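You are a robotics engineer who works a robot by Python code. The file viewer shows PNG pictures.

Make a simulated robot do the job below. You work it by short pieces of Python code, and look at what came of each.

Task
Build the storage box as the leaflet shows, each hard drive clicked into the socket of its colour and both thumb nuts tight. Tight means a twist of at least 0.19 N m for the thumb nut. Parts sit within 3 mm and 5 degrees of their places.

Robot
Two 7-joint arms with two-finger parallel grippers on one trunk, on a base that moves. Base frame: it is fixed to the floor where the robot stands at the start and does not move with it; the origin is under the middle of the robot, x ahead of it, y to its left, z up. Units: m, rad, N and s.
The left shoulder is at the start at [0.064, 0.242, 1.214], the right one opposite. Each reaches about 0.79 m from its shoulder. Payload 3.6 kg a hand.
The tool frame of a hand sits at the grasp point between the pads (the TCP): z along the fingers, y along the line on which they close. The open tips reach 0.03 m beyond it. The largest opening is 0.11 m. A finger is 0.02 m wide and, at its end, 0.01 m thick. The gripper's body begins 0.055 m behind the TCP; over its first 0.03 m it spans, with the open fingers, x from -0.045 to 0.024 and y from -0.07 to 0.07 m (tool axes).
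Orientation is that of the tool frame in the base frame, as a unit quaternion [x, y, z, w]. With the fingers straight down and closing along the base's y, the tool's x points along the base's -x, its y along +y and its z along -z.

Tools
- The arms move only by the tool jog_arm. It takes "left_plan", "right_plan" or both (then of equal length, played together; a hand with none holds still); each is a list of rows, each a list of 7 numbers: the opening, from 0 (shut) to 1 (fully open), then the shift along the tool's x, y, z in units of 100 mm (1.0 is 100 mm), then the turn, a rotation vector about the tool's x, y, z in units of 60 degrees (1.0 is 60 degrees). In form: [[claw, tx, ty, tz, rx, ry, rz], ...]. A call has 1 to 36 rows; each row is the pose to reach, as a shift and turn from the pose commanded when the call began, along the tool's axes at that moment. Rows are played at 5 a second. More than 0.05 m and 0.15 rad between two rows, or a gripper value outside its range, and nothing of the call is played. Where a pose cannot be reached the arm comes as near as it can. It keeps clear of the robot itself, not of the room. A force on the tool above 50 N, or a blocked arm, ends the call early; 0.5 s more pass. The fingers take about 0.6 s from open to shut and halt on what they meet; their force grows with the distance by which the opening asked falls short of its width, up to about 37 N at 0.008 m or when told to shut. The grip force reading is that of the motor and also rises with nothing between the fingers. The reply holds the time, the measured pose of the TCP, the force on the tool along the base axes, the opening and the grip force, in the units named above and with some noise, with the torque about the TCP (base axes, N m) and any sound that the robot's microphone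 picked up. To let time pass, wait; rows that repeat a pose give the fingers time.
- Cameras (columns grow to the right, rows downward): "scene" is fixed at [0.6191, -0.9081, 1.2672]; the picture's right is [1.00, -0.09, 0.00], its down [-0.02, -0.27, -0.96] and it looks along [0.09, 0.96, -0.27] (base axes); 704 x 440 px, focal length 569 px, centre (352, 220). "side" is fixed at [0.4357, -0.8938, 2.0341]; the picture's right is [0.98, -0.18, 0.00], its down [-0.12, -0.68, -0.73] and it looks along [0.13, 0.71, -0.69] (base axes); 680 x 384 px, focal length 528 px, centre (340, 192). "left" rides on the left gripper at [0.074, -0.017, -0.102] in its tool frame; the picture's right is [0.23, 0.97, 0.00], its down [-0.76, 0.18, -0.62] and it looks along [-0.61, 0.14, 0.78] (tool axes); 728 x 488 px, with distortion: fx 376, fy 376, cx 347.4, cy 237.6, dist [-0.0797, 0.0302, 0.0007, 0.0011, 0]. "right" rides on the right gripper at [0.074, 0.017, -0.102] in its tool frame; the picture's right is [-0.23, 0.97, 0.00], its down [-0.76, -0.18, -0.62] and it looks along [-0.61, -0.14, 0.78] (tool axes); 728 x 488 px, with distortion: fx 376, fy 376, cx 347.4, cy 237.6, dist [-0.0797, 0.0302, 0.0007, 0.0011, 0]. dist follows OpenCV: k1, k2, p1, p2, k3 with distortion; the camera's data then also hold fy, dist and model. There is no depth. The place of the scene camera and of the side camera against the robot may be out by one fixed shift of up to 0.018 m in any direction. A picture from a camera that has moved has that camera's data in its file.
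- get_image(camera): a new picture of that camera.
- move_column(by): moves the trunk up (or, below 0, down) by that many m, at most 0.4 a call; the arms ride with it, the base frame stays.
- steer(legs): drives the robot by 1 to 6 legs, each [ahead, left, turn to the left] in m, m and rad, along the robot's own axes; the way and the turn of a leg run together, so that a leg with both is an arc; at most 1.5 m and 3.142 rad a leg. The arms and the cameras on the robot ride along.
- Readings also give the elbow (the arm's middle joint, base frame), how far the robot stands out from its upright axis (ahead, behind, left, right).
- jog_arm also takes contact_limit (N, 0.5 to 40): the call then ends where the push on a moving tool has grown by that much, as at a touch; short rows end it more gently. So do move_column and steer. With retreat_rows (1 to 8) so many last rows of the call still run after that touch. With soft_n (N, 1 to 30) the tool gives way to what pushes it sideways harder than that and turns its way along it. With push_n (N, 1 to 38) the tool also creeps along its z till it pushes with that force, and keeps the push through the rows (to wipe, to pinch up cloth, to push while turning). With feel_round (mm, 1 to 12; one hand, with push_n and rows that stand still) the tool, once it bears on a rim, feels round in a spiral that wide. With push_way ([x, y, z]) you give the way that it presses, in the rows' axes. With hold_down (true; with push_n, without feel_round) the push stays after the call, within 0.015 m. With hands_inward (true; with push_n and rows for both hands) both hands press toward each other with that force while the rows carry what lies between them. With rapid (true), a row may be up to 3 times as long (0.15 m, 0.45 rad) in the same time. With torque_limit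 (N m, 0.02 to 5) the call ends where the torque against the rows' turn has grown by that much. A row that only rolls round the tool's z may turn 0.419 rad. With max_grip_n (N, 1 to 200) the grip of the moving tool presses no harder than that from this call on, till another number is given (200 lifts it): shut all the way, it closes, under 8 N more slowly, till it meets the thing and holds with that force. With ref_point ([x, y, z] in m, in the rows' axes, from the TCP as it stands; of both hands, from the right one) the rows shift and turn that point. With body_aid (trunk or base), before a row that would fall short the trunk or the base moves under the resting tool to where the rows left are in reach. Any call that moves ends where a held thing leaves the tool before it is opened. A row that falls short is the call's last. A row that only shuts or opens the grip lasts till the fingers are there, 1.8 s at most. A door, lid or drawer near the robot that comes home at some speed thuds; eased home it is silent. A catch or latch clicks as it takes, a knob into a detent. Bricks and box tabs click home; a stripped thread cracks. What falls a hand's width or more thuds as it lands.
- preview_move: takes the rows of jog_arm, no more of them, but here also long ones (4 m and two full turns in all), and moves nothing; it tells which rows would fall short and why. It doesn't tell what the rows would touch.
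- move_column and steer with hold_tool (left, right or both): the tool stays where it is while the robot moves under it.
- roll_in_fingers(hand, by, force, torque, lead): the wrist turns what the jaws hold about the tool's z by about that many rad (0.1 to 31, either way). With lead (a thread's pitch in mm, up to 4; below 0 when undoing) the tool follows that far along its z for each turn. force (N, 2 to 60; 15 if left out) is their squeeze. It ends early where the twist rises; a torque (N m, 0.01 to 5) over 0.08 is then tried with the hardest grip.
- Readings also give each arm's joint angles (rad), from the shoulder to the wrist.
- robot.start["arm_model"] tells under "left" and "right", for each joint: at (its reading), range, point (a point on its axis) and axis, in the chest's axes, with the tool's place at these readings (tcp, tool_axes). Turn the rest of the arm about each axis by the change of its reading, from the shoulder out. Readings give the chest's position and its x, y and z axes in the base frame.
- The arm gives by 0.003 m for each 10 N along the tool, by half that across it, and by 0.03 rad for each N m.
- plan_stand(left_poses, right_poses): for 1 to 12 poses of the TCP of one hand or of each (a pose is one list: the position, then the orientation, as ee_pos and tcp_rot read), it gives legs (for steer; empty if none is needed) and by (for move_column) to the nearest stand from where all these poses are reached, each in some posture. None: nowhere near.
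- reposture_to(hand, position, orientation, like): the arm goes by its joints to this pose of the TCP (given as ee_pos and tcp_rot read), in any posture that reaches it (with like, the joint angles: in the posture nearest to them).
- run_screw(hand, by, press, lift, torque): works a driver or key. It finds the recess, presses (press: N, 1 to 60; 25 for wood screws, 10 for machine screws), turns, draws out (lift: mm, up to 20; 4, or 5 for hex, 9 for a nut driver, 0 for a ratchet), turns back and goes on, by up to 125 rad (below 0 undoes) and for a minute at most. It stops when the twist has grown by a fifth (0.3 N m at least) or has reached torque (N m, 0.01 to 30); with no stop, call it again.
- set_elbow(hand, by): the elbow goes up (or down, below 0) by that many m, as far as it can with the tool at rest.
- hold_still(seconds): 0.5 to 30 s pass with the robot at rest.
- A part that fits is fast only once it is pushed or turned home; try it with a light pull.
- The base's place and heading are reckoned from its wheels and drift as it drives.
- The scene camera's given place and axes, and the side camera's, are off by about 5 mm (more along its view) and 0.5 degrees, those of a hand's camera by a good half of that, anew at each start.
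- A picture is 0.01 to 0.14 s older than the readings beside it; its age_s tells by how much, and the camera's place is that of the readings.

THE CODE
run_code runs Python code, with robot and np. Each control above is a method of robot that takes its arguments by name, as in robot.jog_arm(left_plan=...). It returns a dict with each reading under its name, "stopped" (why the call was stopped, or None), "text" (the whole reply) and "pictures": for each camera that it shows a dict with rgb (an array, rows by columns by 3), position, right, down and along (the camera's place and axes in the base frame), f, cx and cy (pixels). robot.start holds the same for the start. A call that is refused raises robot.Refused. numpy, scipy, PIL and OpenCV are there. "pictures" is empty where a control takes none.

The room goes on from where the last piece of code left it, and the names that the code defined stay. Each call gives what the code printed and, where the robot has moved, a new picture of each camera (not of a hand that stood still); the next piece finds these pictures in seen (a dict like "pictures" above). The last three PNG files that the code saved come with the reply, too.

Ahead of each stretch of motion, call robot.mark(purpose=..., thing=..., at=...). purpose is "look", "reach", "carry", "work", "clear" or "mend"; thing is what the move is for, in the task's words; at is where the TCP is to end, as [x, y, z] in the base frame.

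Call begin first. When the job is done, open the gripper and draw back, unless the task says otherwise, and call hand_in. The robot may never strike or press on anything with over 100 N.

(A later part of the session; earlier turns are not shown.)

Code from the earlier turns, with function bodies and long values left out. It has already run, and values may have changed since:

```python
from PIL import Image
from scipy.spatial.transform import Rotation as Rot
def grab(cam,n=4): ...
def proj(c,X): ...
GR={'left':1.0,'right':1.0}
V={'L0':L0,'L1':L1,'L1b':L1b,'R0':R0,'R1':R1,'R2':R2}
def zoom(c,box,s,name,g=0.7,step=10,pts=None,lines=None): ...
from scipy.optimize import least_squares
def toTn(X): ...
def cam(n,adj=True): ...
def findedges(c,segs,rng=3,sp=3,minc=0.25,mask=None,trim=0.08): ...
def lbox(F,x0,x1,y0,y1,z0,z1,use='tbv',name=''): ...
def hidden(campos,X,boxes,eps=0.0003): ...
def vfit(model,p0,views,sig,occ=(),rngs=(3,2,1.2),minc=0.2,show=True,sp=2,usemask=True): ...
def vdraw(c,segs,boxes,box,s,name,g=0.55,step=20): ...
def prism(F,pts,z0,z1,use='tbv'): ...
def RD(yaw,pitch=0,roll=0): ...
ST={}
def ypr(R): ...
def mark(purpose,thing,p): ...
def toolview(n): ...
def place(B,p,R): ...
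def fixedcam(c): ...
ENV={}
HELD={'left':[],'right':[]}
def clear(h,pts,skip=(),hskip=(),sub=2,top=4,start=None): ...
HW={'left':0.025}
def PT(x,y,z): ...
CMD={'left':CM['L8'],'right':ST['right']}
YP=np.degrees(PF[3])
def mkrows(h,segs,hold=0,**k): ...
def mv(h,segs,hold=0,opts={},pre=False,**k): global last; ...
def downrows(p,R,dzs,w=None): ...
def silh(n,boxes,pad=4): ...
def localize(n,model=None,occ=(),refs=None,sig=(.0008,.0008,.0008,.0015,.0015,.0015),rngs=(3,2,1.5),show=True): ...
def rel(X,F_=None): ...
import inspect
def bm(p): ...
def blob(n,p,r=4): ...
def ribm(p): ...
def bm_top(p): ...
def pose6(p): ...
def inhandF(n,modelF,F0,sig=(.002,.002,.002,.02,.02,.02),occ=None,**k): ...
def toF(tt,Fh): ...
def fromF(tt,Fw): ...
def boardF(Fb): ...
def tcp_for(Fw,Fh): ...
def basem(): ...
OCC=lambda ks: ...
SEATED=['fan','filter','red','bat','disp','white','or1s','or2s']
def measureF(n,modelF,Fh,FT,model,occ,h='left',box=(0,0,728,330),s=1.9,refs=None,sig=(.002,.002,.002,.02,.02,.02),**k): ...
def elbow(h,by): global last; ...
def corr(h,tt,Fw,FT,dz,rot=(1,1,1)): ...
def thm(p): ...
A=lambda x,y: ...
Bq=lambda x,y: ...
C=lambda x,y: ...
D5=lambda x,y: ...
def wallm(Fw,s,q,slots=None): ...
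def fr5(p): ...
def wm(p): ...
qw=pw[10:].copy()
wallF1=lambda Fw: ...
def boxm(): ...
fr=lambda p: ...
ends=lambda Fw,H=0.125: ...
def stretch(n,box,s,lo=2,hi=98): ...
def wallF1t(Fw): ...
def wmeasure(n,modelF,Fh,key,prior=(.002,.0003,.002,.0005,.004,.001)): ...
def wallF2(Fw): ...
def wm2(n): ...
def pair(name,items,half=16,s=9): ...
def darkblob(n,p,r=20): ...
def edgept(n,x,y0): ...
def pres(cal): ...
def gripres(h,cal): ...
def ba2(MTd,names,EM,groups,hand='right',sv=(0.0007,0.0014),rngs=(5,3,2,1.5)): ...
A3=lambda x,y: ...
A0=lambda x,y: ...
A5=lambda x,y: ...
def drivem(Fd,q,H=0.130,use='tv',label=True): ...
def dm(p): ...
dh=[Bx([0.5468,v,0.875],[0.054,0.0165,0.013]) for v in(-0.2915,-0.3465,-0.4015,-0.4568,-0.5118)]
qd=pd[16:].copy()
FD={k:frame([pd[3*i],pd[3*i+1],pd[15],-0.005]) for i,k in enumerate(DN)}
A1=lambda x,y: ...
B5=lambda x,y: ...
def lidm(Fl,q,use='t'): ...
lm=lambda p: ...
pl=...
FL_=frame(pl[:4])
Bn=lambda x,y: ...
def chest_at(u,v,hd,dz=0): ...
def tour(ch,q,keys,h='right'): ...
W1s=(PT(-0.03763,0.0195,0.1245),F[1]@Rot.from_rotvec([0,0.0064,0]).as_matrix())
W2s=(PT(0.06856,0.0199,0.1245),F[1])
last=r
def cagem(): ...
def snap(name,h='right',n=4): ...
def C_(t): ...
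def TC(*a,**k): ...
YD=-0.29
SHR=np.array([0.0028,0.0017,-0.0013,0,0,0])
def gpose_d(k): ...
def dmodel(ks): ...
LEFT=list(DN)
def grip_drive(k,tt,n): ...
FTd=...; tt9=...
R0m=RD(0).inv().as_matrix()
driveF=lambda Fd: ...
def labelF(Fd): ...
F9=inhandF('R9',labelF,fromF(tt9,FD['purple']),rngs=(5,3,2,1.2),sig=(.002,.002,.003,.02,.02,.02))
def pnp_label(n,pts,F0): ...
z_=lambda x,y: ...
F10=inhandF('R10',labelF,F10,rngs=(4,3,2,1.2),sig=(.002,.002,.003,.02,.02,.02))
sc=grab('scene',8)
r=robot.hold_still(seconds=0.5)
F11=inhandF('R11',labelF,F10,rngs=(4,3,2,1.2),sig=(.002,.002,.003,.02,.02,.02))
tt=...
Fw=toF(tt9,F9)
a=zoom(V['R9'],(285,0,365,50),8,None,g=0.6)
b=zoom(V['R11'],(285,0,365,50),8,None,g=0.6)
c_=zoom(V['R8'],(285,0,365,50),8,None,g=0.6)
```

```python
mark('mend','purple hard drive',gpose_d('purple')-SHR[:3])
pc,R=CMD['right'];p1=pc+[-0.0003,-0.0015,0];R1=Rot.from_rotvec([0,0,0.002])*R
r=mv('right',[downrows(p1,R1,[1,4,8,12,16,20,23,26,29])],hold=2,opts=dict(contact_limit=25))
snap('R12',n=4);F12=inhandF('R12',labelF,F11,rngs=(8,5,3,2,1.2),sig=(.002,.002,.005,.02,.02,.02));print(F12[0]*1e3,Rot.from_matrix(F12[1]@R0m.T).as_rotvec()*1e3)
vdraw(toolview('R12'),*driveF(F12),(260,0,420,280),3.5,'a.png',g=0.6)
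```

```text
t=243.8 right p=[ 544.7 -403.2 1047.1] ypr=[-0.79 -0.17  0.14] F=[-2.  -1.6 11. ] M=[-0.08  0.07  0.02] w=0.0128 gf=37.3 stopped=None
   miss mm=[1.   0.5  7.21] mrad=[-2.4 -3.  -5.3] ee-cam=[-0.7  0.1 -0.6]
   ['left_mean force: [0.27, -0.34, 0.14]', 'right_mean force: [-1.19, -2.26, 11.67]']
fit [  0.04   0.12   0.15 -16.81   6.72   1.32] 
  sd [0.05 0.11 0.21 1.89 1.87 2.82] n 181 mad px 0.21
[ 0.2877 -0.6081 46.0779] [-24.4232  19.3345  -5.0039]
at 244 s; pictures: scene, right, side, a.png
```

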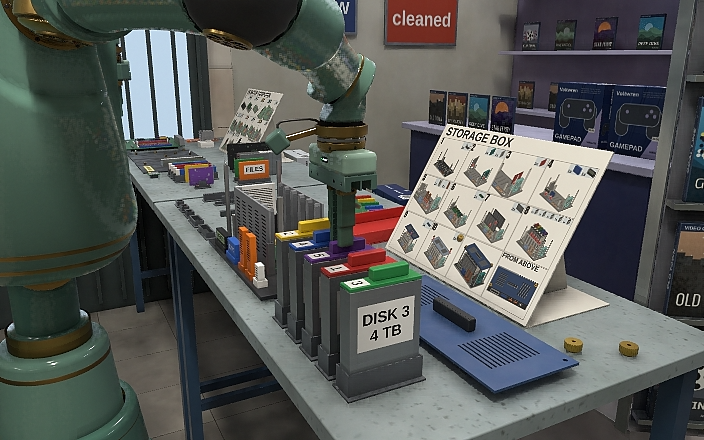

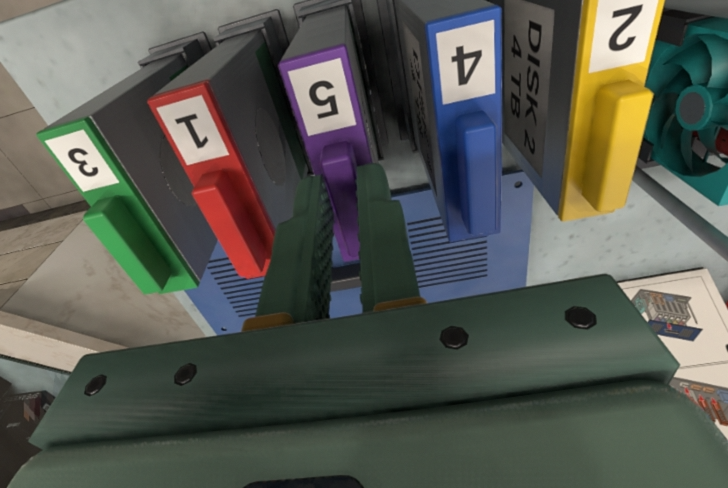

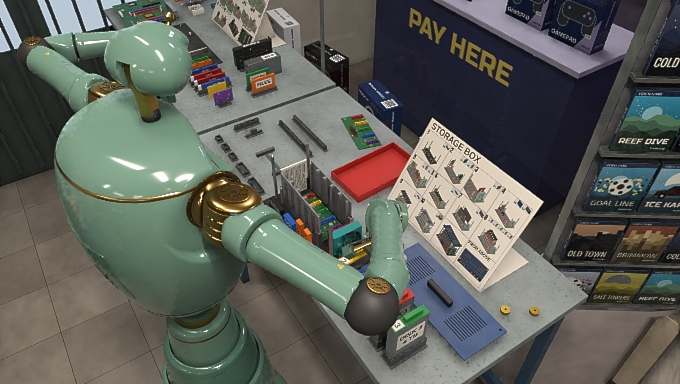

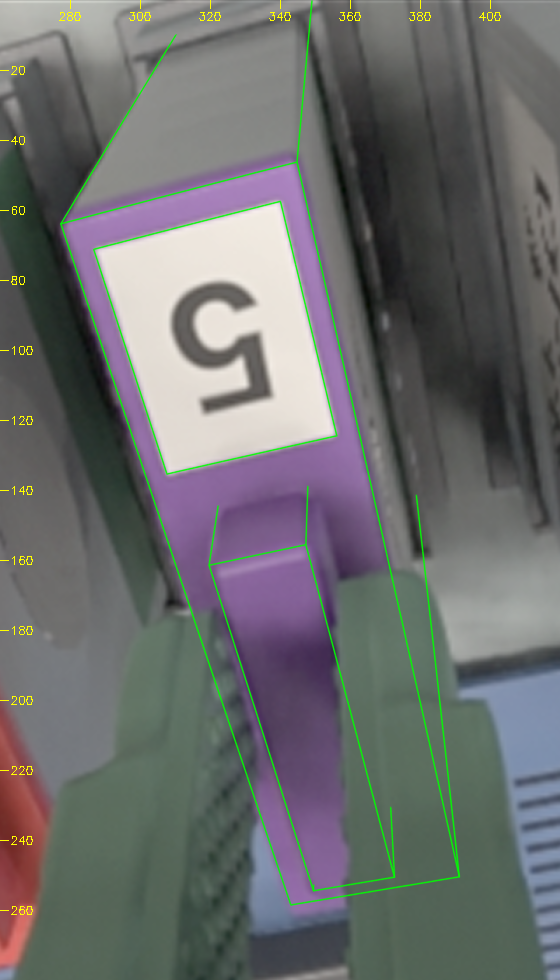

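```python
pc,R=CMD['right']
r=mv('right',[downrows(pc,R,[-3,-6]),0.021])
snap('R13',n=4);tt=localize('R13',dmodel([k for k in LEFT if k!='purple']),dh+ENV['d_purple'],sig=(.0015,.0015,.0015,.002,.002,.002),rngs=(5,3,2,1.5))
Fh=inhandF('R13',labelF,F12,rngs=(5,3,2,1.2),sig=(.002,.002,.003,.02,.02,.02));print('drive in tool',Fh[0]*1e3,'drive in world',rel(toF(tt,Fh)[0],FD['purple']),'tcp',rel(tt[0],FD['purple']))
```

```text
t=244.7 right p=[ 545.1 -404.1 1046. ] ypr=[-0.19 -0.2  -0.05] F=[-0.2 -0.2 -0.1] M=[-0.02  0.01 -0.05] w=0.0206 gf=0.1 stopped=None
   miss mm=[ 1.39 -0.3   0.18] mrad=[ 0.8 -3.4  5.2] ee-cam=[-0.1 -0.5 -0.1]
R13 adj [ 0.55 -0.73 -0.44  0.21  0.36 -2.15] matches [5, 4] edges (980, np.float64(0.57))
  true tcp [ 547.24 -401.57 1044.6 ] [-0.08 -0.17  0.01] true-cmd [ 3.49  2.18 -1.26] [-0.1 -3.   7.1]
fit [ 0.61 -0.65 -1.22 -0.7  -2.1   8.08] 
  sd [0.05 0.09 0.17 1.86 1.63 2.36] n 185 mad px 0.21
drive in tool [ 0.9003 -1.2544 44.8566] drive in world [ 0.52 -0.89 -1.9 ] tcp [ 1.29  0.38 42.95]
at 245 s; pictures: scene, right, side
```

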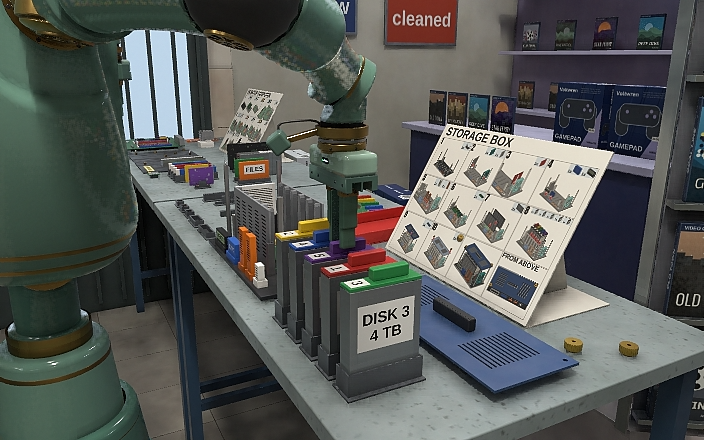

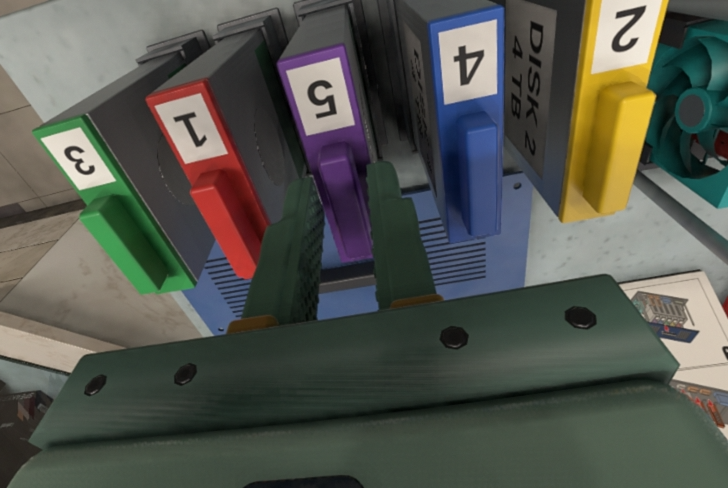

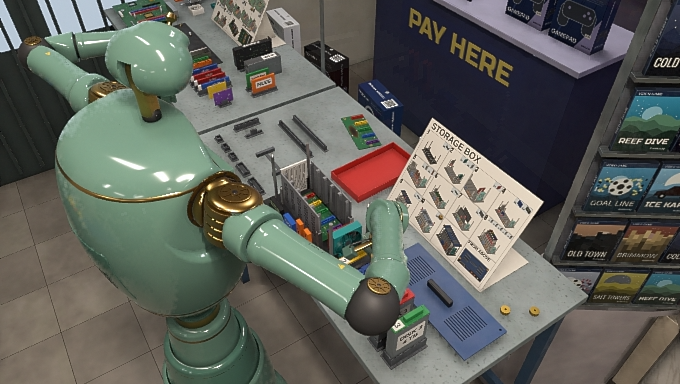

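```python
pc,R=CMD['right'];p1=pc+[-0.0008,-0.0005,0]
r=mv('right',[downrows(p1,R,[5,10,12.3])],hold=1,opts=dict(contact_limit=4))
if r['stopped']: CMD['right']=(np.r_[p1[:2],(ST['right'][0][2]+toTn(r['right_ee_pos'])[2])/2],R)
r=mv('right',[0.0],hold=1)
def ih(n,F0,rngs=(5,3,2,1.2),k=3):
    snap(n,n=k);Fh=inhandF(n,labelF,F0,rngs=rngs,sig=(.002,.002,.004,.004,.004,.01),show=False);print(n,'in hand',(Fh[0]*1e3).round(2),(Rot.from_matrix(Fh[1]@R0m.T).as_rotvec()*1e3).round(1));return Fh
F14=ih('R14',(np.array([0.0002,-0.00065,0.033]),R0m))
r=mv('right',[downrows(*CMD['right'],[-2,-5,-8])],hold=2,opts=dict(contact_limit=20))
F15=ih('R15',F14,rngs=(8,5,3,2,1.2))
a=vdraw(toolview('R14'),*driveF(F14),(260,0,420,280),3.5,None,g=0.6);b=vdraw(toolview('R15'),*driveF(F15),(260,0,420,280),3.5,None,g=0.6);Image.fromarray(np.hstack([a,b])).save('a.png')
```

```text
t=246.0 right p=[ 543.2 -402.9 1035.5] ypr=[-0.23 -0.05 -0.02] F=[-0.5 -0.5  1.5] M=[-0.01  0.    0.03] w=0.0206 gf=0.0 stopped=stopped in row 4 (right hand): the force on the tool changed by as much as was asked; the commanded pose now lies on the row's line, as far along as the tool got
   miss mm=[0.28 1.34 1.9 ] mrad=[ 0.4 -0.9  4.5] ee-cam=[-0.1 -1.6 -1.1]
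   ["stopped in row 4 (right hand): the force on the tool changed by as much as was asked; the commanded pose now lies on the row's line, as far along as the tool got"]
t=246.8 right p=[ 543.4 -402.9 1035.5] ypr=[-0.25 -0.03 -0.02] F=[-0.6 -1.4  1.8] M=[ 0.   -0.02  0.  ] w=0.0126 gf=37.2 stopped=None
   miss mm=[0.45 1.33 0.6 ] mrad=[ 0.4 -0.5  4.2] ee-cam=[-0.2 -1.6 -1. ]
   ['left_mean force: [0.16, 0.16, -0.02]', 'right_mean force: [-0.44, -0.26, 1.23]']
R14 in hand [-0.43 -0.49 33.6 ] [-27.9  18.2  -0.2]
t=248.0 right p=[ 543.3 -404.  1040.7] ypr=[-0.16  0.01 -0.07] F=[-0.7  0.6 -6. ] M=[0.03 0.05 0.  ] w=0.0126 gf=36.9 stopped=None
   miss mm=[ 0.32  0.26 -2.26] mrad=[1.2 0.1 5.7] ee-cam=[1.4 0.3 0.9]
   ['left_mean force: [-0.03, -0.19, -0.01]', 'right_mean force: [-0.24, 0.23, -5.74]']
R15 in hand [-0.33 -0.43 33.5 ] [-37.   24.3  -1.5]
at 248 s; pictures: scene, right, side, a.png
```

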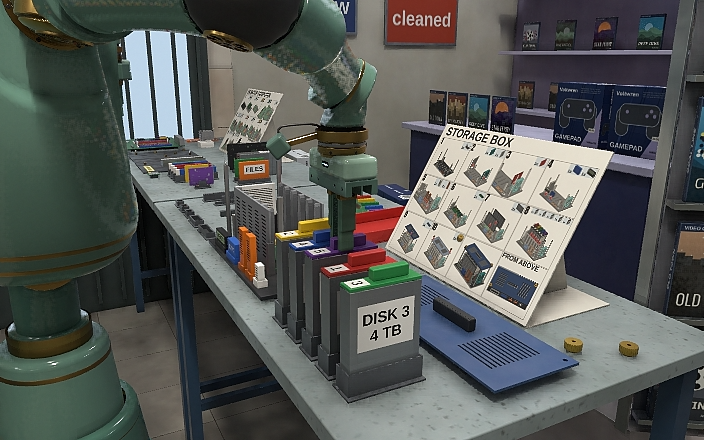

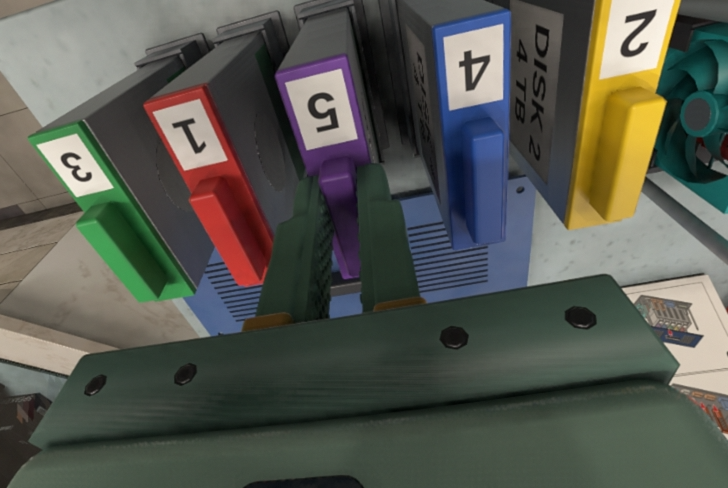

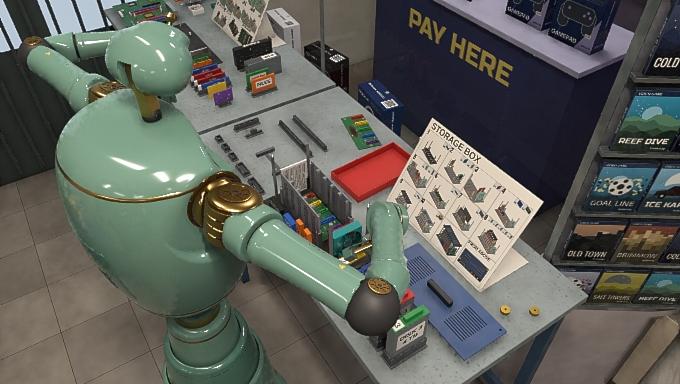

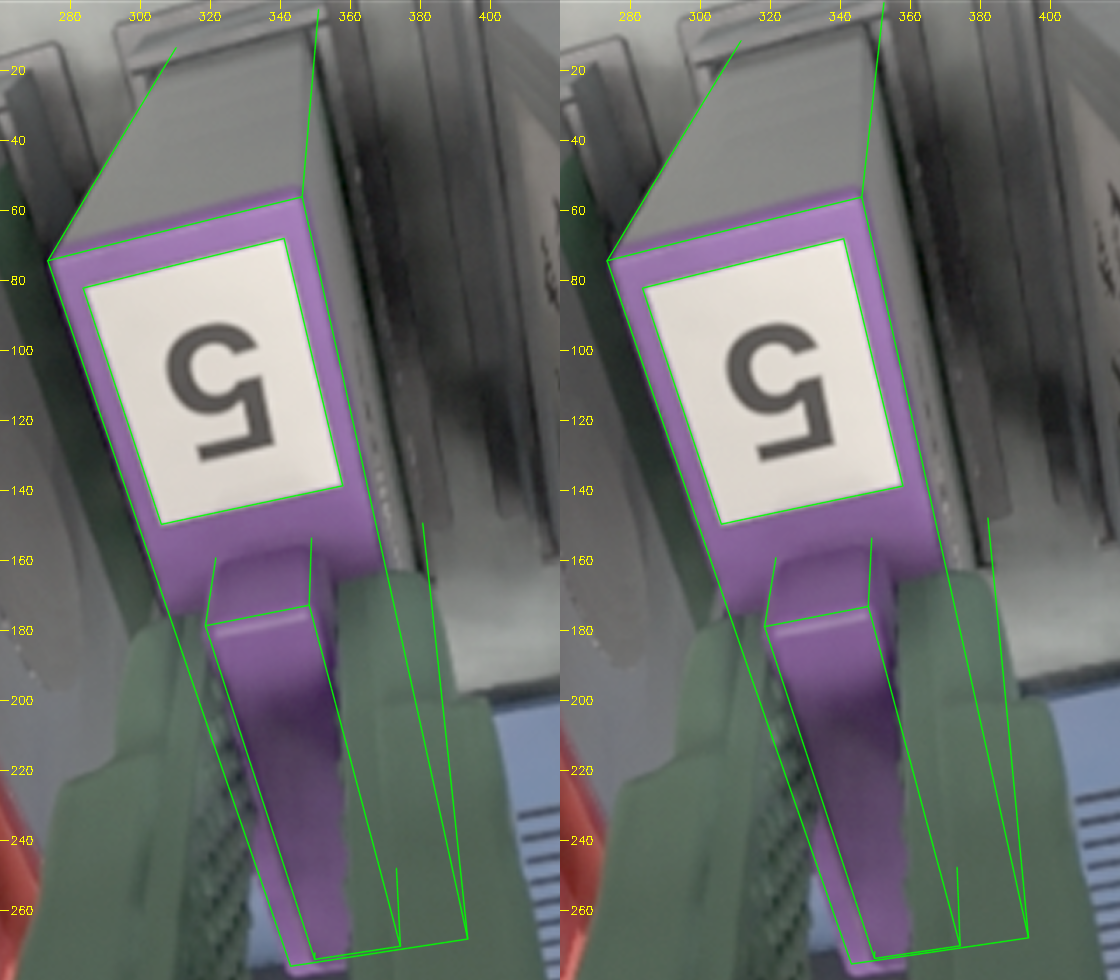

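```python
def labelonly(Fd):
    S,B=driveF(Fd);return S[-4:],B
def ih(n,F0,rngs=(5,3,2,1.2),k=3):
    if n not in V: snap(n,n=k)
    Fh=inhandF(n,labelonly,F0,rngs=rngs,sig=(.002,.002,.004,.0001,.0001,.01),show=False);print(n,'in hand',(Fh[0]*1e3).round(2),(Rot.from_matrix(Fh[1]@R0m.T).as_rotvec()*1e3).round(1));return Fh
F15=ih('R15',(F15[0],R0m))
mark('carry','purple hard drive',FTd['purple'][0]+[0,0,0.0326]-SHR[:3])
r=mv('right',[downrows(*CMD['right'],[-4,-9,-14,-19,-24,-29])],hold=1,opts=dict(contact_limit=8))
F16=ih('R16',F15,rngs=(8,5,3,2,1.2))
zoom(V['R16'],(260,0,420,280),3.5,'a.png',g=0.6,step=20)
sc=grab('scene',8);zoom(sc,(270,190,430,400),5,'b.png',g=0.7,step=20)
```

```text
R15 in hand [-0.8  -0.68 34.07] [-0.  -0.   1.7]
t=249.7 right p=[ 543.6 -403.  1073.9] ypr=[-0.28 -0.09 -0.05] F=[ 0.8  0.1 -6.1] M=[-0.02 -0.    0.02] w=0.0126 gf=37.1 stopped=None
   miss mm=[0.62 1.21 1.98] mrad=[ 0.9 -1.7  3.7] ee-cam=[-0.  -1.8 -1.4]
R16 in hand [-0.8  -0.69 34.07] [-0.  -0.   1.6]
at 250 s; pictures: scene, right, side, a.png, b.png
```

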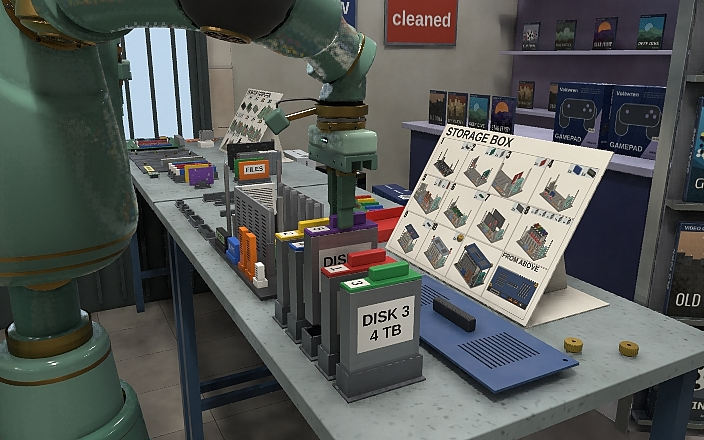

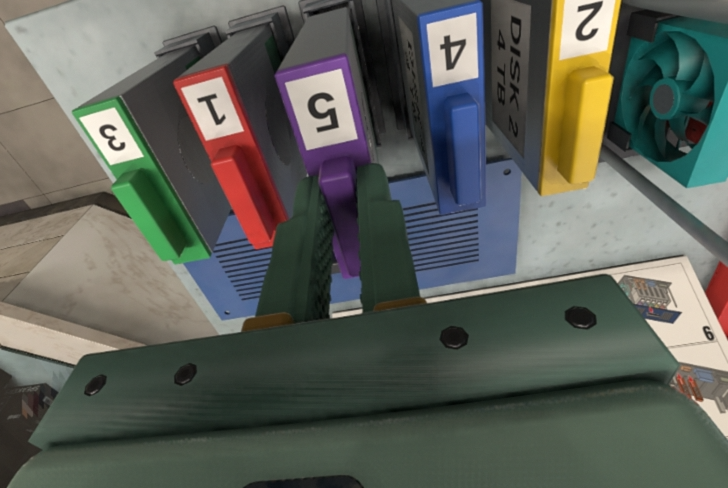

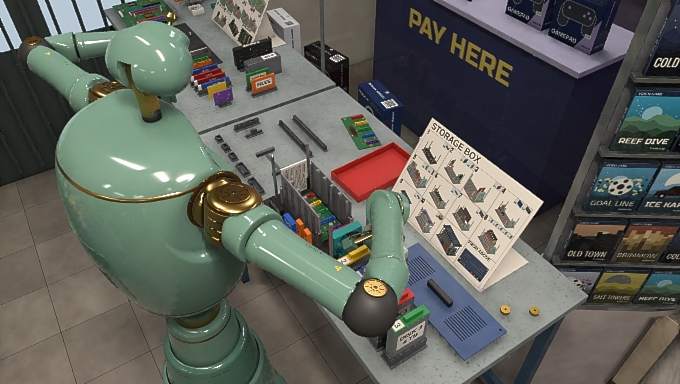

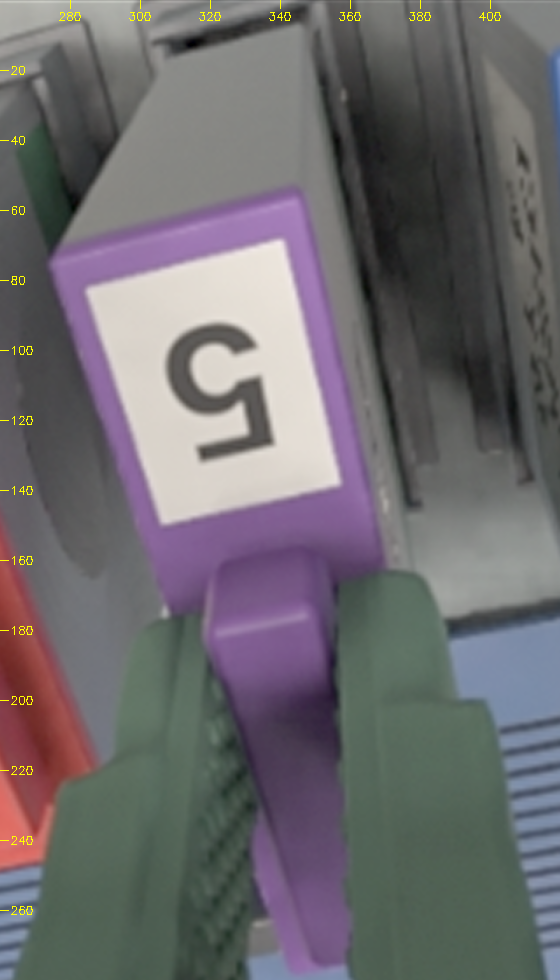

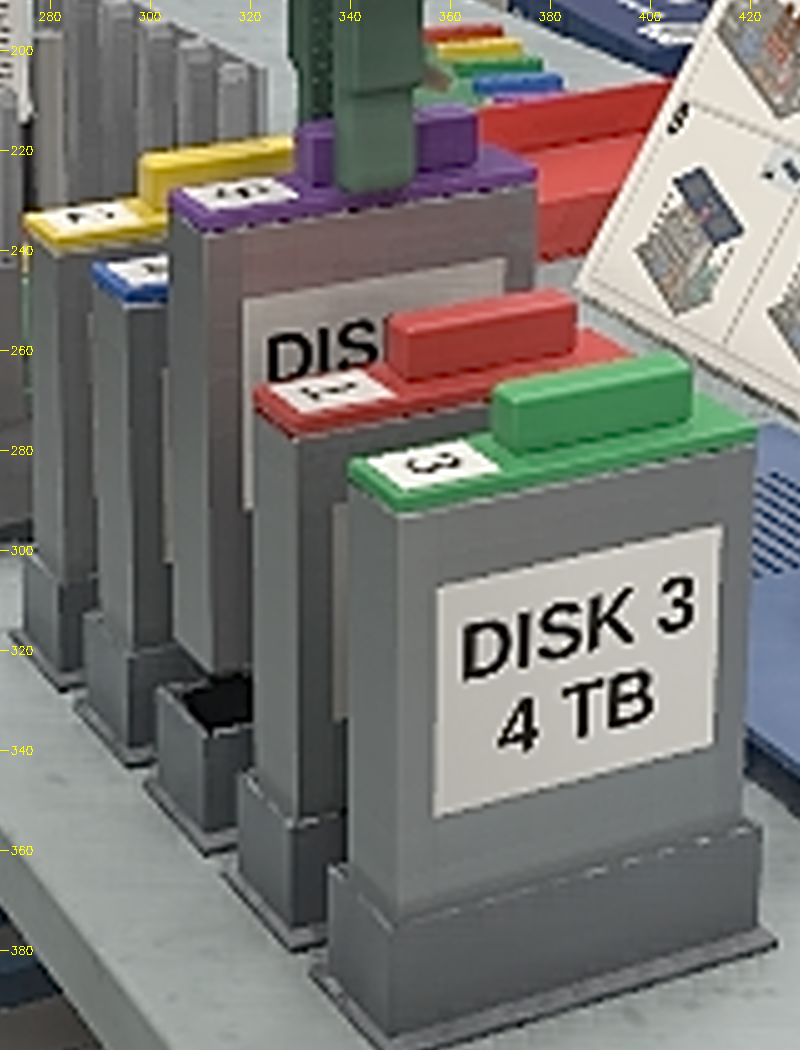

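```python
ENV.pop('d_purple');LEFT.remove('purple');HW['right']=0.013
def dheld(Fh): return drivem(Fh,np.r_[0.0508,0.013,qd[2:]],H=0.1325)[1]+[lbox(Fh,-0.005,0.037,-0.003,0.003,-0.140,-0.1325,name='held')]
FH=(F16[0]-[0,0,0.001],R0m);HELD['right']=dheld(FH)
SHR=np.array([0.0027,0.0017,-0.0013,0,0,0])
def TT(pts): return [(p+SHR[:3],R,g) for p,R,g in pts]
def clearR(segs,**k):
    rows,pts=mkrows('right',segs,vmax=0.028,ease=3);pts=TT(pts);return clear('right',pts,start=(CMD['right'][0]+SHR[:3],CMD['right'][1],GR['right']),**k)
def dtarget(k,FH): return tcp_for(FTd[k],FH)
pt,Rt=dtarget('purple',FH);print(pt,ypr(Rt));pc,R=CMD['right']
Rt=RD(YP-0.15);hov=pt+[0,0,0.1175]
sA=[[(pc+[0,0,0.10],R,None),TC(0.552,-0.39,1.222,YD)]]
sB=[[TC(0.575,-0.25,1.224,YP),TC(0.595,hov[1]-0.012,1.222,YP),C_((hov+[0,0,0.03],Rt,None)),C_((hov,Rt,None))]]
d=clearR(sA+sB,top=6,hskip=('dholders',));mv('right',sA+sB,pre=True,vmax=0.028,ease=3)
```

```text
[ 0.5969 -0.0919  1.0494] [-0.4728  0.      0.    ]
clearance: [(('held', 'wall1s'), np.float64(6.8), 24), (('held', 'wall2s'), np.float64(6.8), 24), (('held', 'posts'), np.float64(20.2), 18), (('held', 'd_red'), np.float64(27.6), 0), (('held', 'd_blue'), np.float64(27.6), 5), (('held', 'd_yellow'), np.float64(33.7), 13)]
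25 every row is in reach
at 250 s; pictures: scene, side
```

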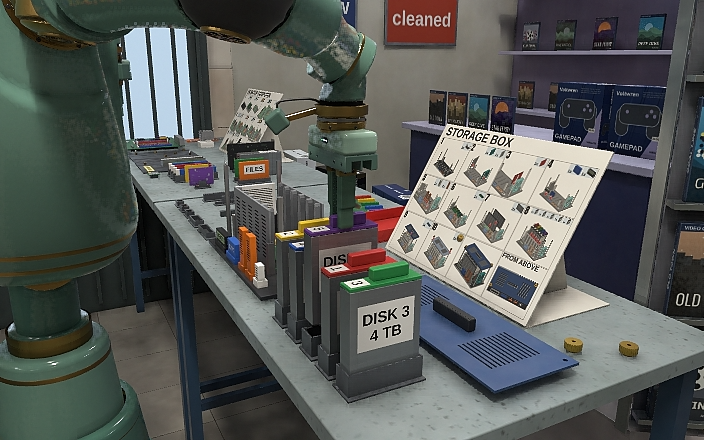

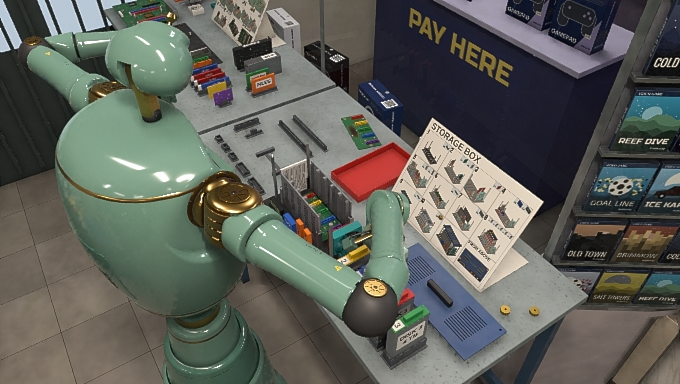

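```python
r=mv('right',sA,vmax=0.028,ease=3);F17=ih('R17',F16,rngs=(8,5,3,2,1.2));sc17=grab('scene',6)
if abs(F17[0][2]-F16[0][2])<0.001 and not r['stopped']:
    r=mv('right',sB,vmax=0.028,ease=3,hold=1);print(r['right_joint angles'],toTn(r['right_elbow']));snap('R18',n=8);F18=ih('R18',F17,rngs=(8,5,3,2,1.2))
    sc18=grab('scene',8)
    a=zoom(sc17,(290,80,400,240),6,None,g=0.7,step=20);b=zoom(sc18,(250,90,360,250),6,None,g=0.7,step=20);Image.fromarray(np.hstack([a,b])).save('a.png')
    zoom(V['R18'],(180,0,480,130),4.5,'b.png',g=0.6,step=20)
```

```text
t=251.8 right p=[ 549.3 -391.5 1224.6] ypr=[-0.14 -0.11  0.05] F=[-0.1 -0.6 -7. ] M=[ 0.01 -0.    0.01] w=0.0126 gf=37.1 stopped=None
   miss mm=[0.02 0.25 1.26] mrad=[-1.  -1.9  2.5] ee-cam=[ 0.8 -0.2 -0.7]
R17 in hand [-0.81 -0.71 34.15] [-0. -0.  1.]
t=255.3 right p=[ 594.1  -92.2 1168.9] ypr=[-0.19 -0.11  0.04] F=[ 0.1  0.9 -6.7] M=[-0.01  0.    0.01] w=0.0126 gf=36.7 stopped=None
   miss mm=[-0.06  1.44  0.71] mrad=[-0.7 -1.9  7.6] ee-cam=[ 0.4 -0.6 -0.6]
[1.63, 0.49, -1.492, 1.855, 2.272, -2.021, 2.218] [ 0.5544 -0.3799  1.3369]
R18 in hand [-0.81 -0.67 34.06] [-0.  -0.  -0.2]
at 255 s; pictures: scene, right, side, a.png, b.png
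```

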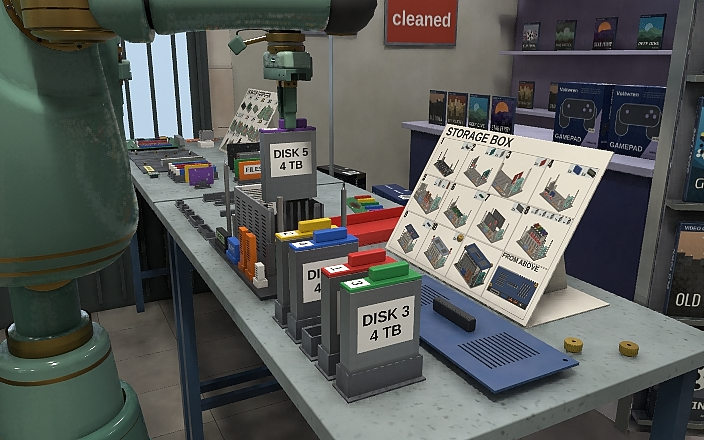

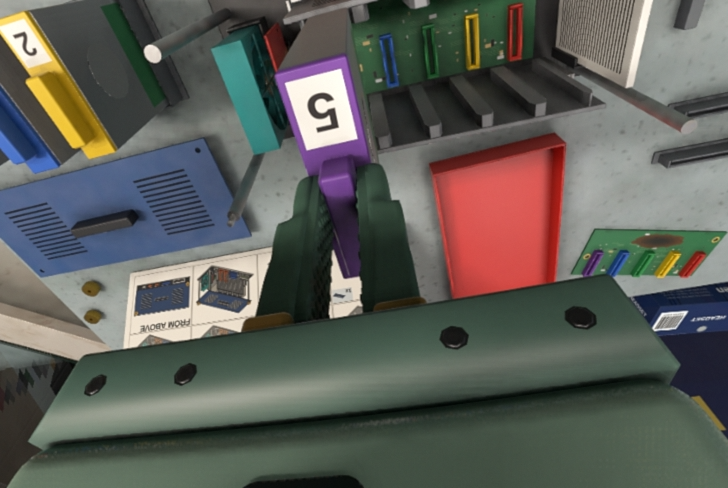

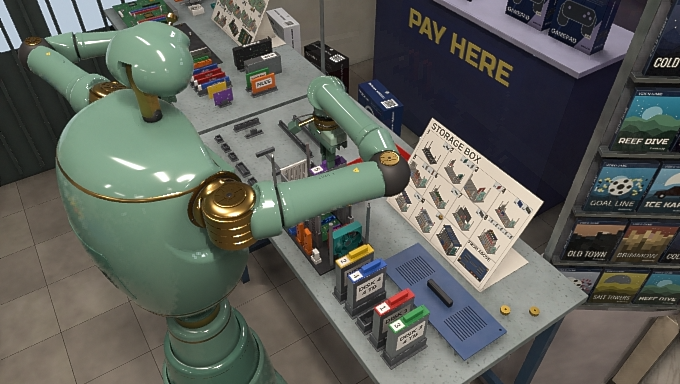

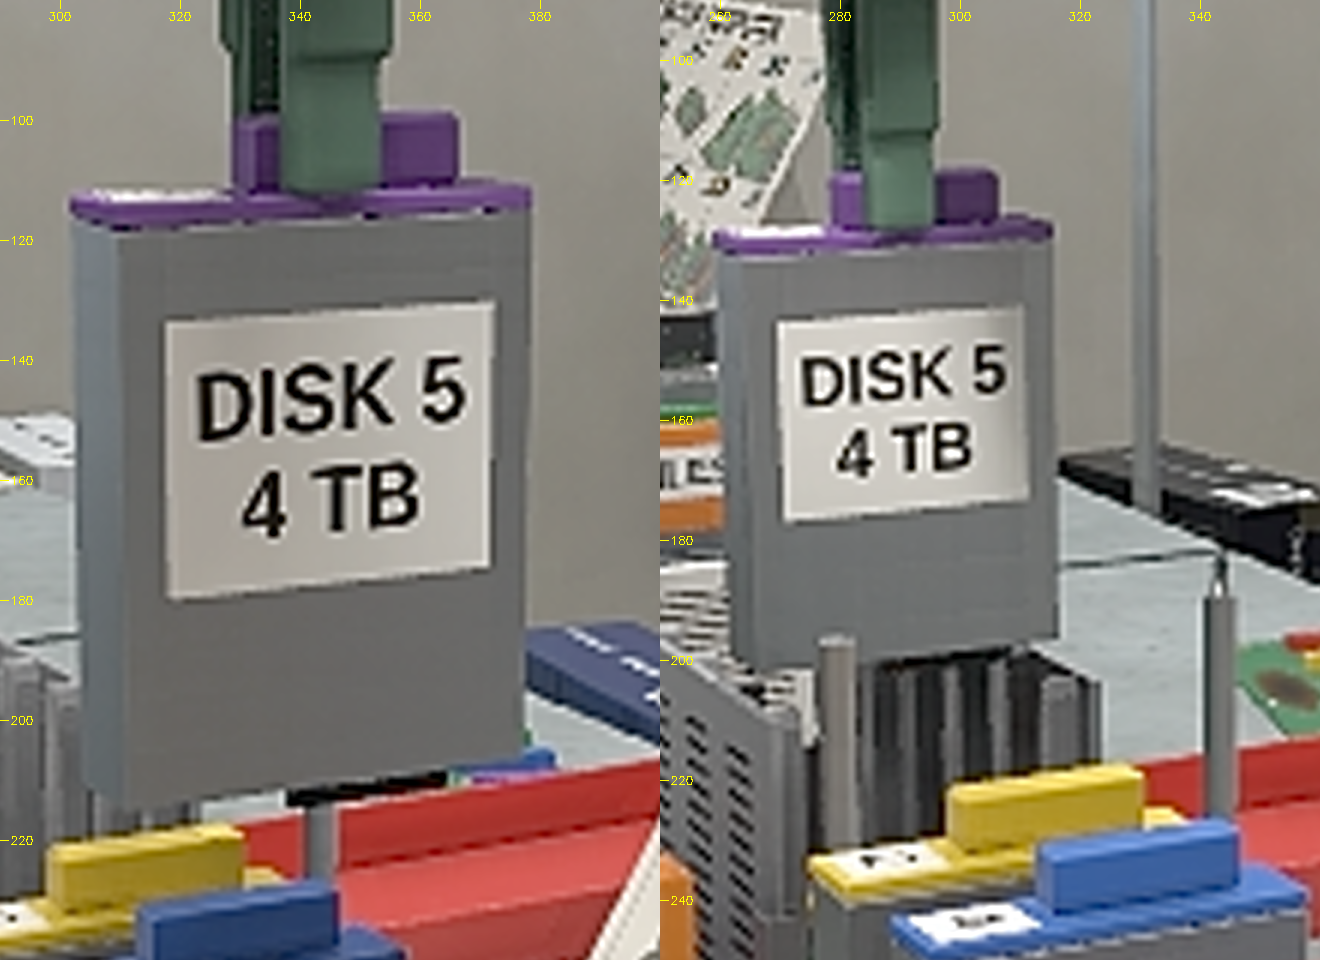

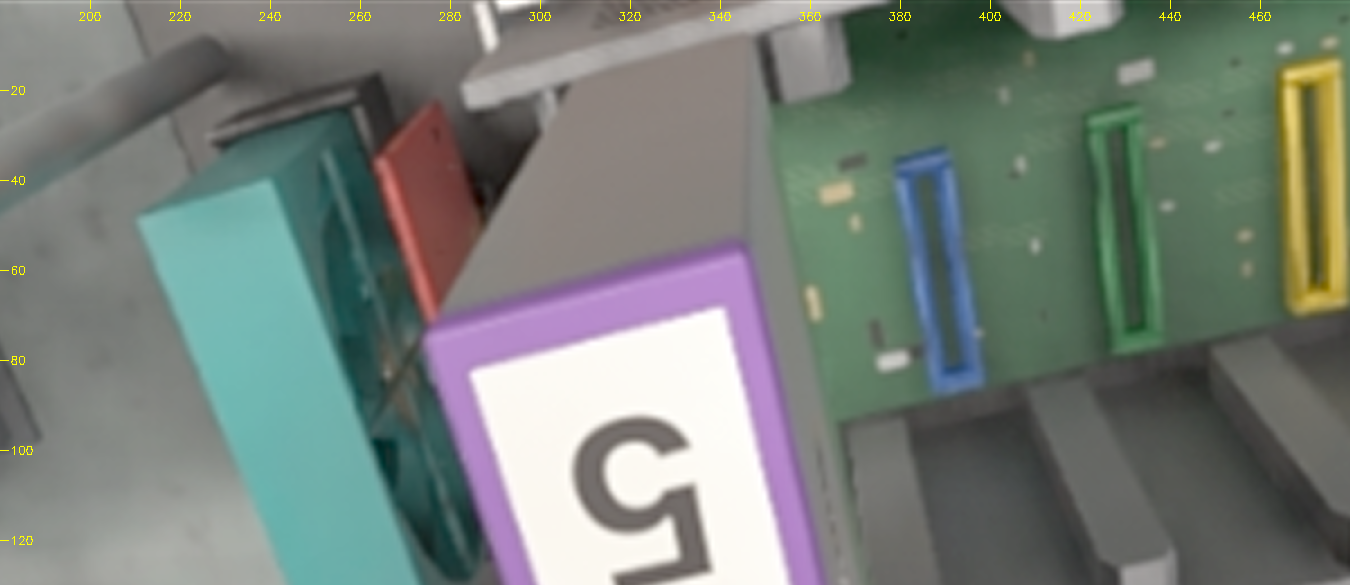

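```python
V['R18']['extra']=silh('R18',dheld(FH),pad=3)
tt=localize('R18',cagem(),place(dheld(FH),*ST['right'])+OCC(SEATED),sig=(.0015,.0015,.0015,.002,.002,.002),rngs=(5,3,2,1.5,1.2))
Fw=toF(tt,FH);print('top',rel(Fw[0]),'bottom',rel(Fw[0]+Fw[1]@[0,0,-.1325]))
S,B=cagem();s,b=drivem(Fw,np.r_[0.0508,0.013,qd[2:]],H=0.1325,use='tbv')
a=vdraw(cam('R18'),S+s,B+b,(275,0,385,45),12,None,g=0.6,step=10);b_=zoom(V['R18'],(275,0,385,45),12,None,g=0.6);Image.fromarray(np.vstack([a,b_])).save('a.png')
vdraw(cam('R18'),S+s,B+b+OCC(SEATED),(260,0,640,170),3.6,'b.png',g=0.6)
```

```text
R18 adj [-0.72 -0.86 -0.82 -0.41 -2.   -0.95] matches [9, 4] edges (649, np.float64(0.45))
  true tcp [ 595.46  -91.18 1167.79] [-0.22 -0.1   0.16] true-cmd [ 1.3   2.45 -0.44] [-2.9 -1.8  7.1]
top [ 13.86 -59.65 264.66] bottom [ 14.1  -60.03 132.16]
at 255 s; pictures: a.png, b.png
```

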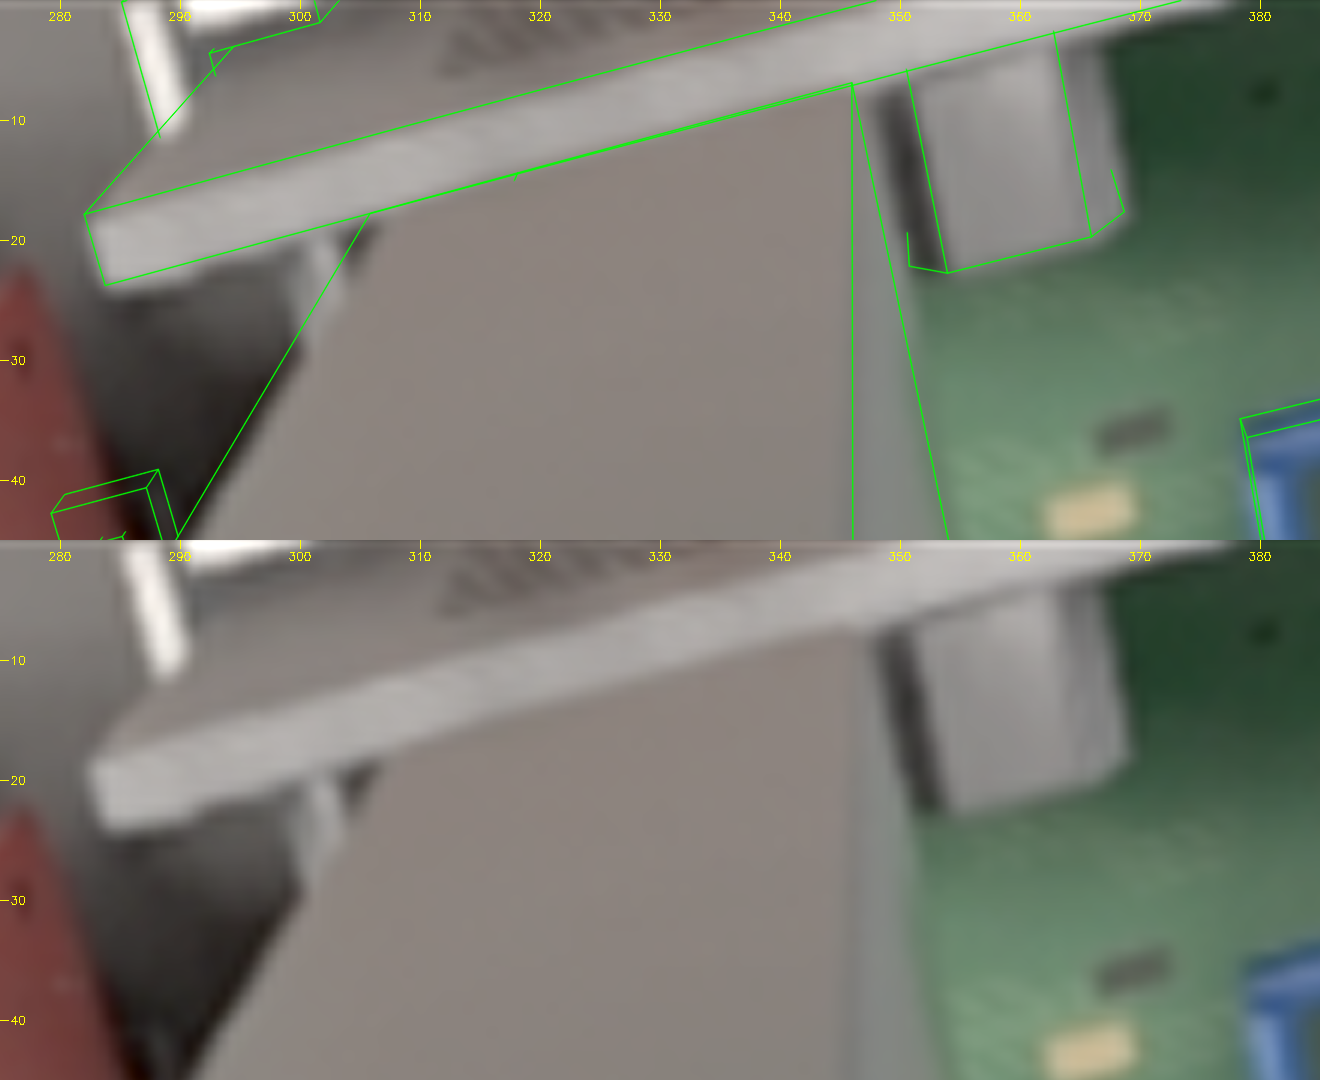

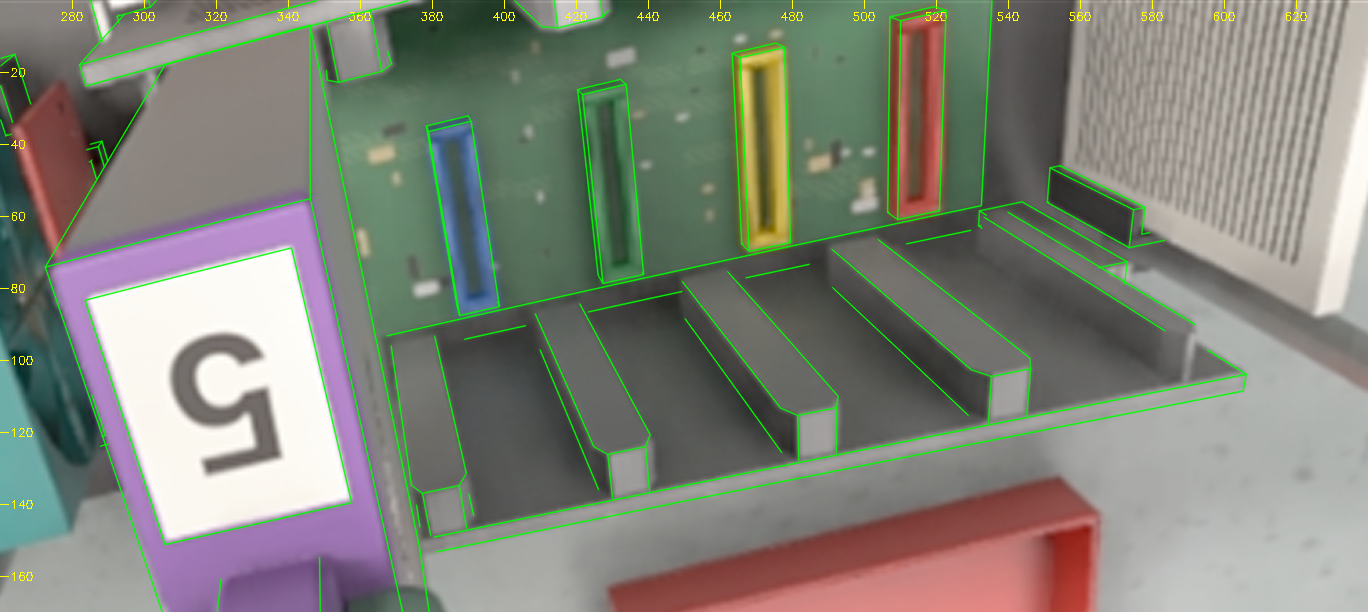

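```python
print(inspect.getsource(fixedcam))
def adjcam(c,y):
    M=np.c_[c['right'],c['down'],c['along']]@Rot.from_rotvec(y[3:6]).as_matrix();d=dict(c);d.update(position=c['position']+y[:3],right=M[:,0],down=M[:,1],along=M[:,2]);return d
def fitfixed(c,model,occ,y0=np.zeros(6),rngs=(8,5,3,2,1.5,1.2)):
    S=np.array(model[0]);y=y0.copy();sig=np.array([.015]*3+[.01]*3)
    for rng in rngs:
        cc=adjcam(c,y);E=findedges(cc,S,rng,sp=3,minc=0.15)
        i=np.array([e[0] for e in E]);t=np.array([e[1] for e in E]);X=S[i,0]+t[:,None]*(S[i,1]-S[i,0]);P=np.array([e[2] for e in E]);N=np.array([e[3] for e in E])
        ok=~(hidden(cc['position'],X,model[1])|hidden(cc['position'],X,occ,-0.001));X,P,N=X[ok],P[ok],N[ok]
        s=least_squares(lambda y:np.r_[((proj(adjcam(c,y),X)-P)*N).sum(1)/0.4,y/sig],y,loss='cauchy',x_scale=1e-3);y=s.x
    print('fixed cam',(y*1e3).round(1),len(X),round(1.48*0.4*np.median(abs(s.fun[:-6])),2));return y
sT=fixedcam(sc18) if 'c' in inspect.signature(fixedcam).parameters else None
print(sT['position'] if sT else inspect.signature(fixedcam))
```

```text
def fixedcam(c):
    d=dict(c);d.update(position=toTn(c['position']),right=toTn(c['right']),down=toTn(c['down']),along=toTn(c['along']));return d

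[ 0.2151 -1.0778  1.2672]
at 255 s; pictures: none, as the robot has not moved
```

```python
s18=fixedcam(sc18);s17=fixedcam(sc17)
# start from hand-picked points
def zs(x,y,o,s): return (o[0]+x/s,o[1]+y/s)
Xk=[FD['green'][0]+FD['green'][1]@[-.0503,-.013,0],FD['green'][0]+FD['green'][1]@[.0503,-.013,0],FD['yellow'][0]+FD['yellow'][1]@[-.0503,.013,0],PT(0.075,-0.161,0.167),PT(-0.045,-0.161,0.167),PT(-0.045,0.161,0.167),PT(0.075,0.161,0.167),FL_[0]+FL_[1]@[-.0715,-.174,0],FL_[0]+FL_[1]@[.0715,-.174,0]]
pk=[zs(398,497,(270,190),5),zs(758,425,(270,190),5),zs(24,215,(270,190),5),zs(1220-660,597,(250,90),6),zs(836-660,638,(250,90),6),(226.5,163),(277.5,159.5),(492,391),(579,362)]
w=np.array([1,1,1,1,1,.2,.2,.5,.5])
s=least_squares(lambda y:np.r_[((proj(adjcam(s18,y),np.array(Xk))-np.array(pk))*w[:,None]).ravel(),y/np.array([.015]*3+[.01]*3)],np.zeros(6),loss='soft_l1',x_scale=1e-3);print((s.x*1e3).round(1),s.fun.round(1))
Sd,Bd=dmodel(LEFT);Sc,Bc=wallm(W1s,1,qw);Sl,Bl=lm(pl)
ySC=fitfixed(s18,(Sd+Sc+Sl,Bd+Bc+Bl),dh+OCC(SEATED+['posts'])+place(dheld(FH),*tt),s.x,rngs=(3,2,1.5,1.2))
def bodym(Fd,hx,hy,H,top=-0.005):
    S=prism(Fd,[(-hx,-hy),(-hx,hy),(hx,hy),(hx,-hy)],-H,top,'bv');return S,[lbox(Fd,-hx,hx,-hy,hy,-H,0)]
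cS=adjcam(s18,ySC)
def m18(p):
    Fd=(Fw[0]+[p[0],0,p[1]],Rot.from_rotvec([0,p[2],0]).as_matrix()@Fw[1]);S,B=bodym(Fd,p[3],0.013,p[4]);s,b=drivem(Fd,qd,H=0.001,use='t',label=False);return S+s,B+b
p18=vfit(m18,[0,0,0,.0507,.1325],{'s':cS},[.002,.002,.01,.002,.004],occ=OCC(['posts']),minc=0.12)
S,B=m18(p18);vdraw(cS,S+Sc+wallm(W2s,-1,qw)[0],B+Bc+Bd,(240,100,350,250),7,'a.png',g=0.7)
def mb(p):
    S=[];B=[]
    for k in LEFT: s,b=bodym((FD[k][0]+[p[2],p[3],0],FD[k][1]),p[0],p[1],0.11);S+=s[4:];B+=b
    return S,B
pbd=vfit(mb,[.0506,.013,0,0],{n:cam(n) for n in['R0','R3','R7','R8','R9','R11','R13','R18']},[.001]*4,occ=dh+drivem(FD['purple'],qd)[1],minc=0.15)
```

```text
[-5.1 13.2 -9.2 -3.  -3.2 -7.8] [-0.3  0.   0.   0.1  0.2  0.3  0.1 -0.2 -0.3 -0.1 -0.   0.4  0.3  0.3  0.8 -0.6 -0.4  0.  -0.3  0.9 -0.6 -0.3 -0.3 -0.8]
fixed cam [-2.8 18.2 -7.  -8.7 -2.6 -4.8] 733 0.4
fit [ -0.7    0.15   3.63  49.97 131.34] 
  sd [0.22 0.17 2.87 0.17 0.29] n 155 mad px 0.37
fit [49.98 12.94 -0.26  0.02] 
  sd [0.03 0.02 0.03 0.02] n 1199 mad px 0.27
at 255 s; pictures: a.png
```

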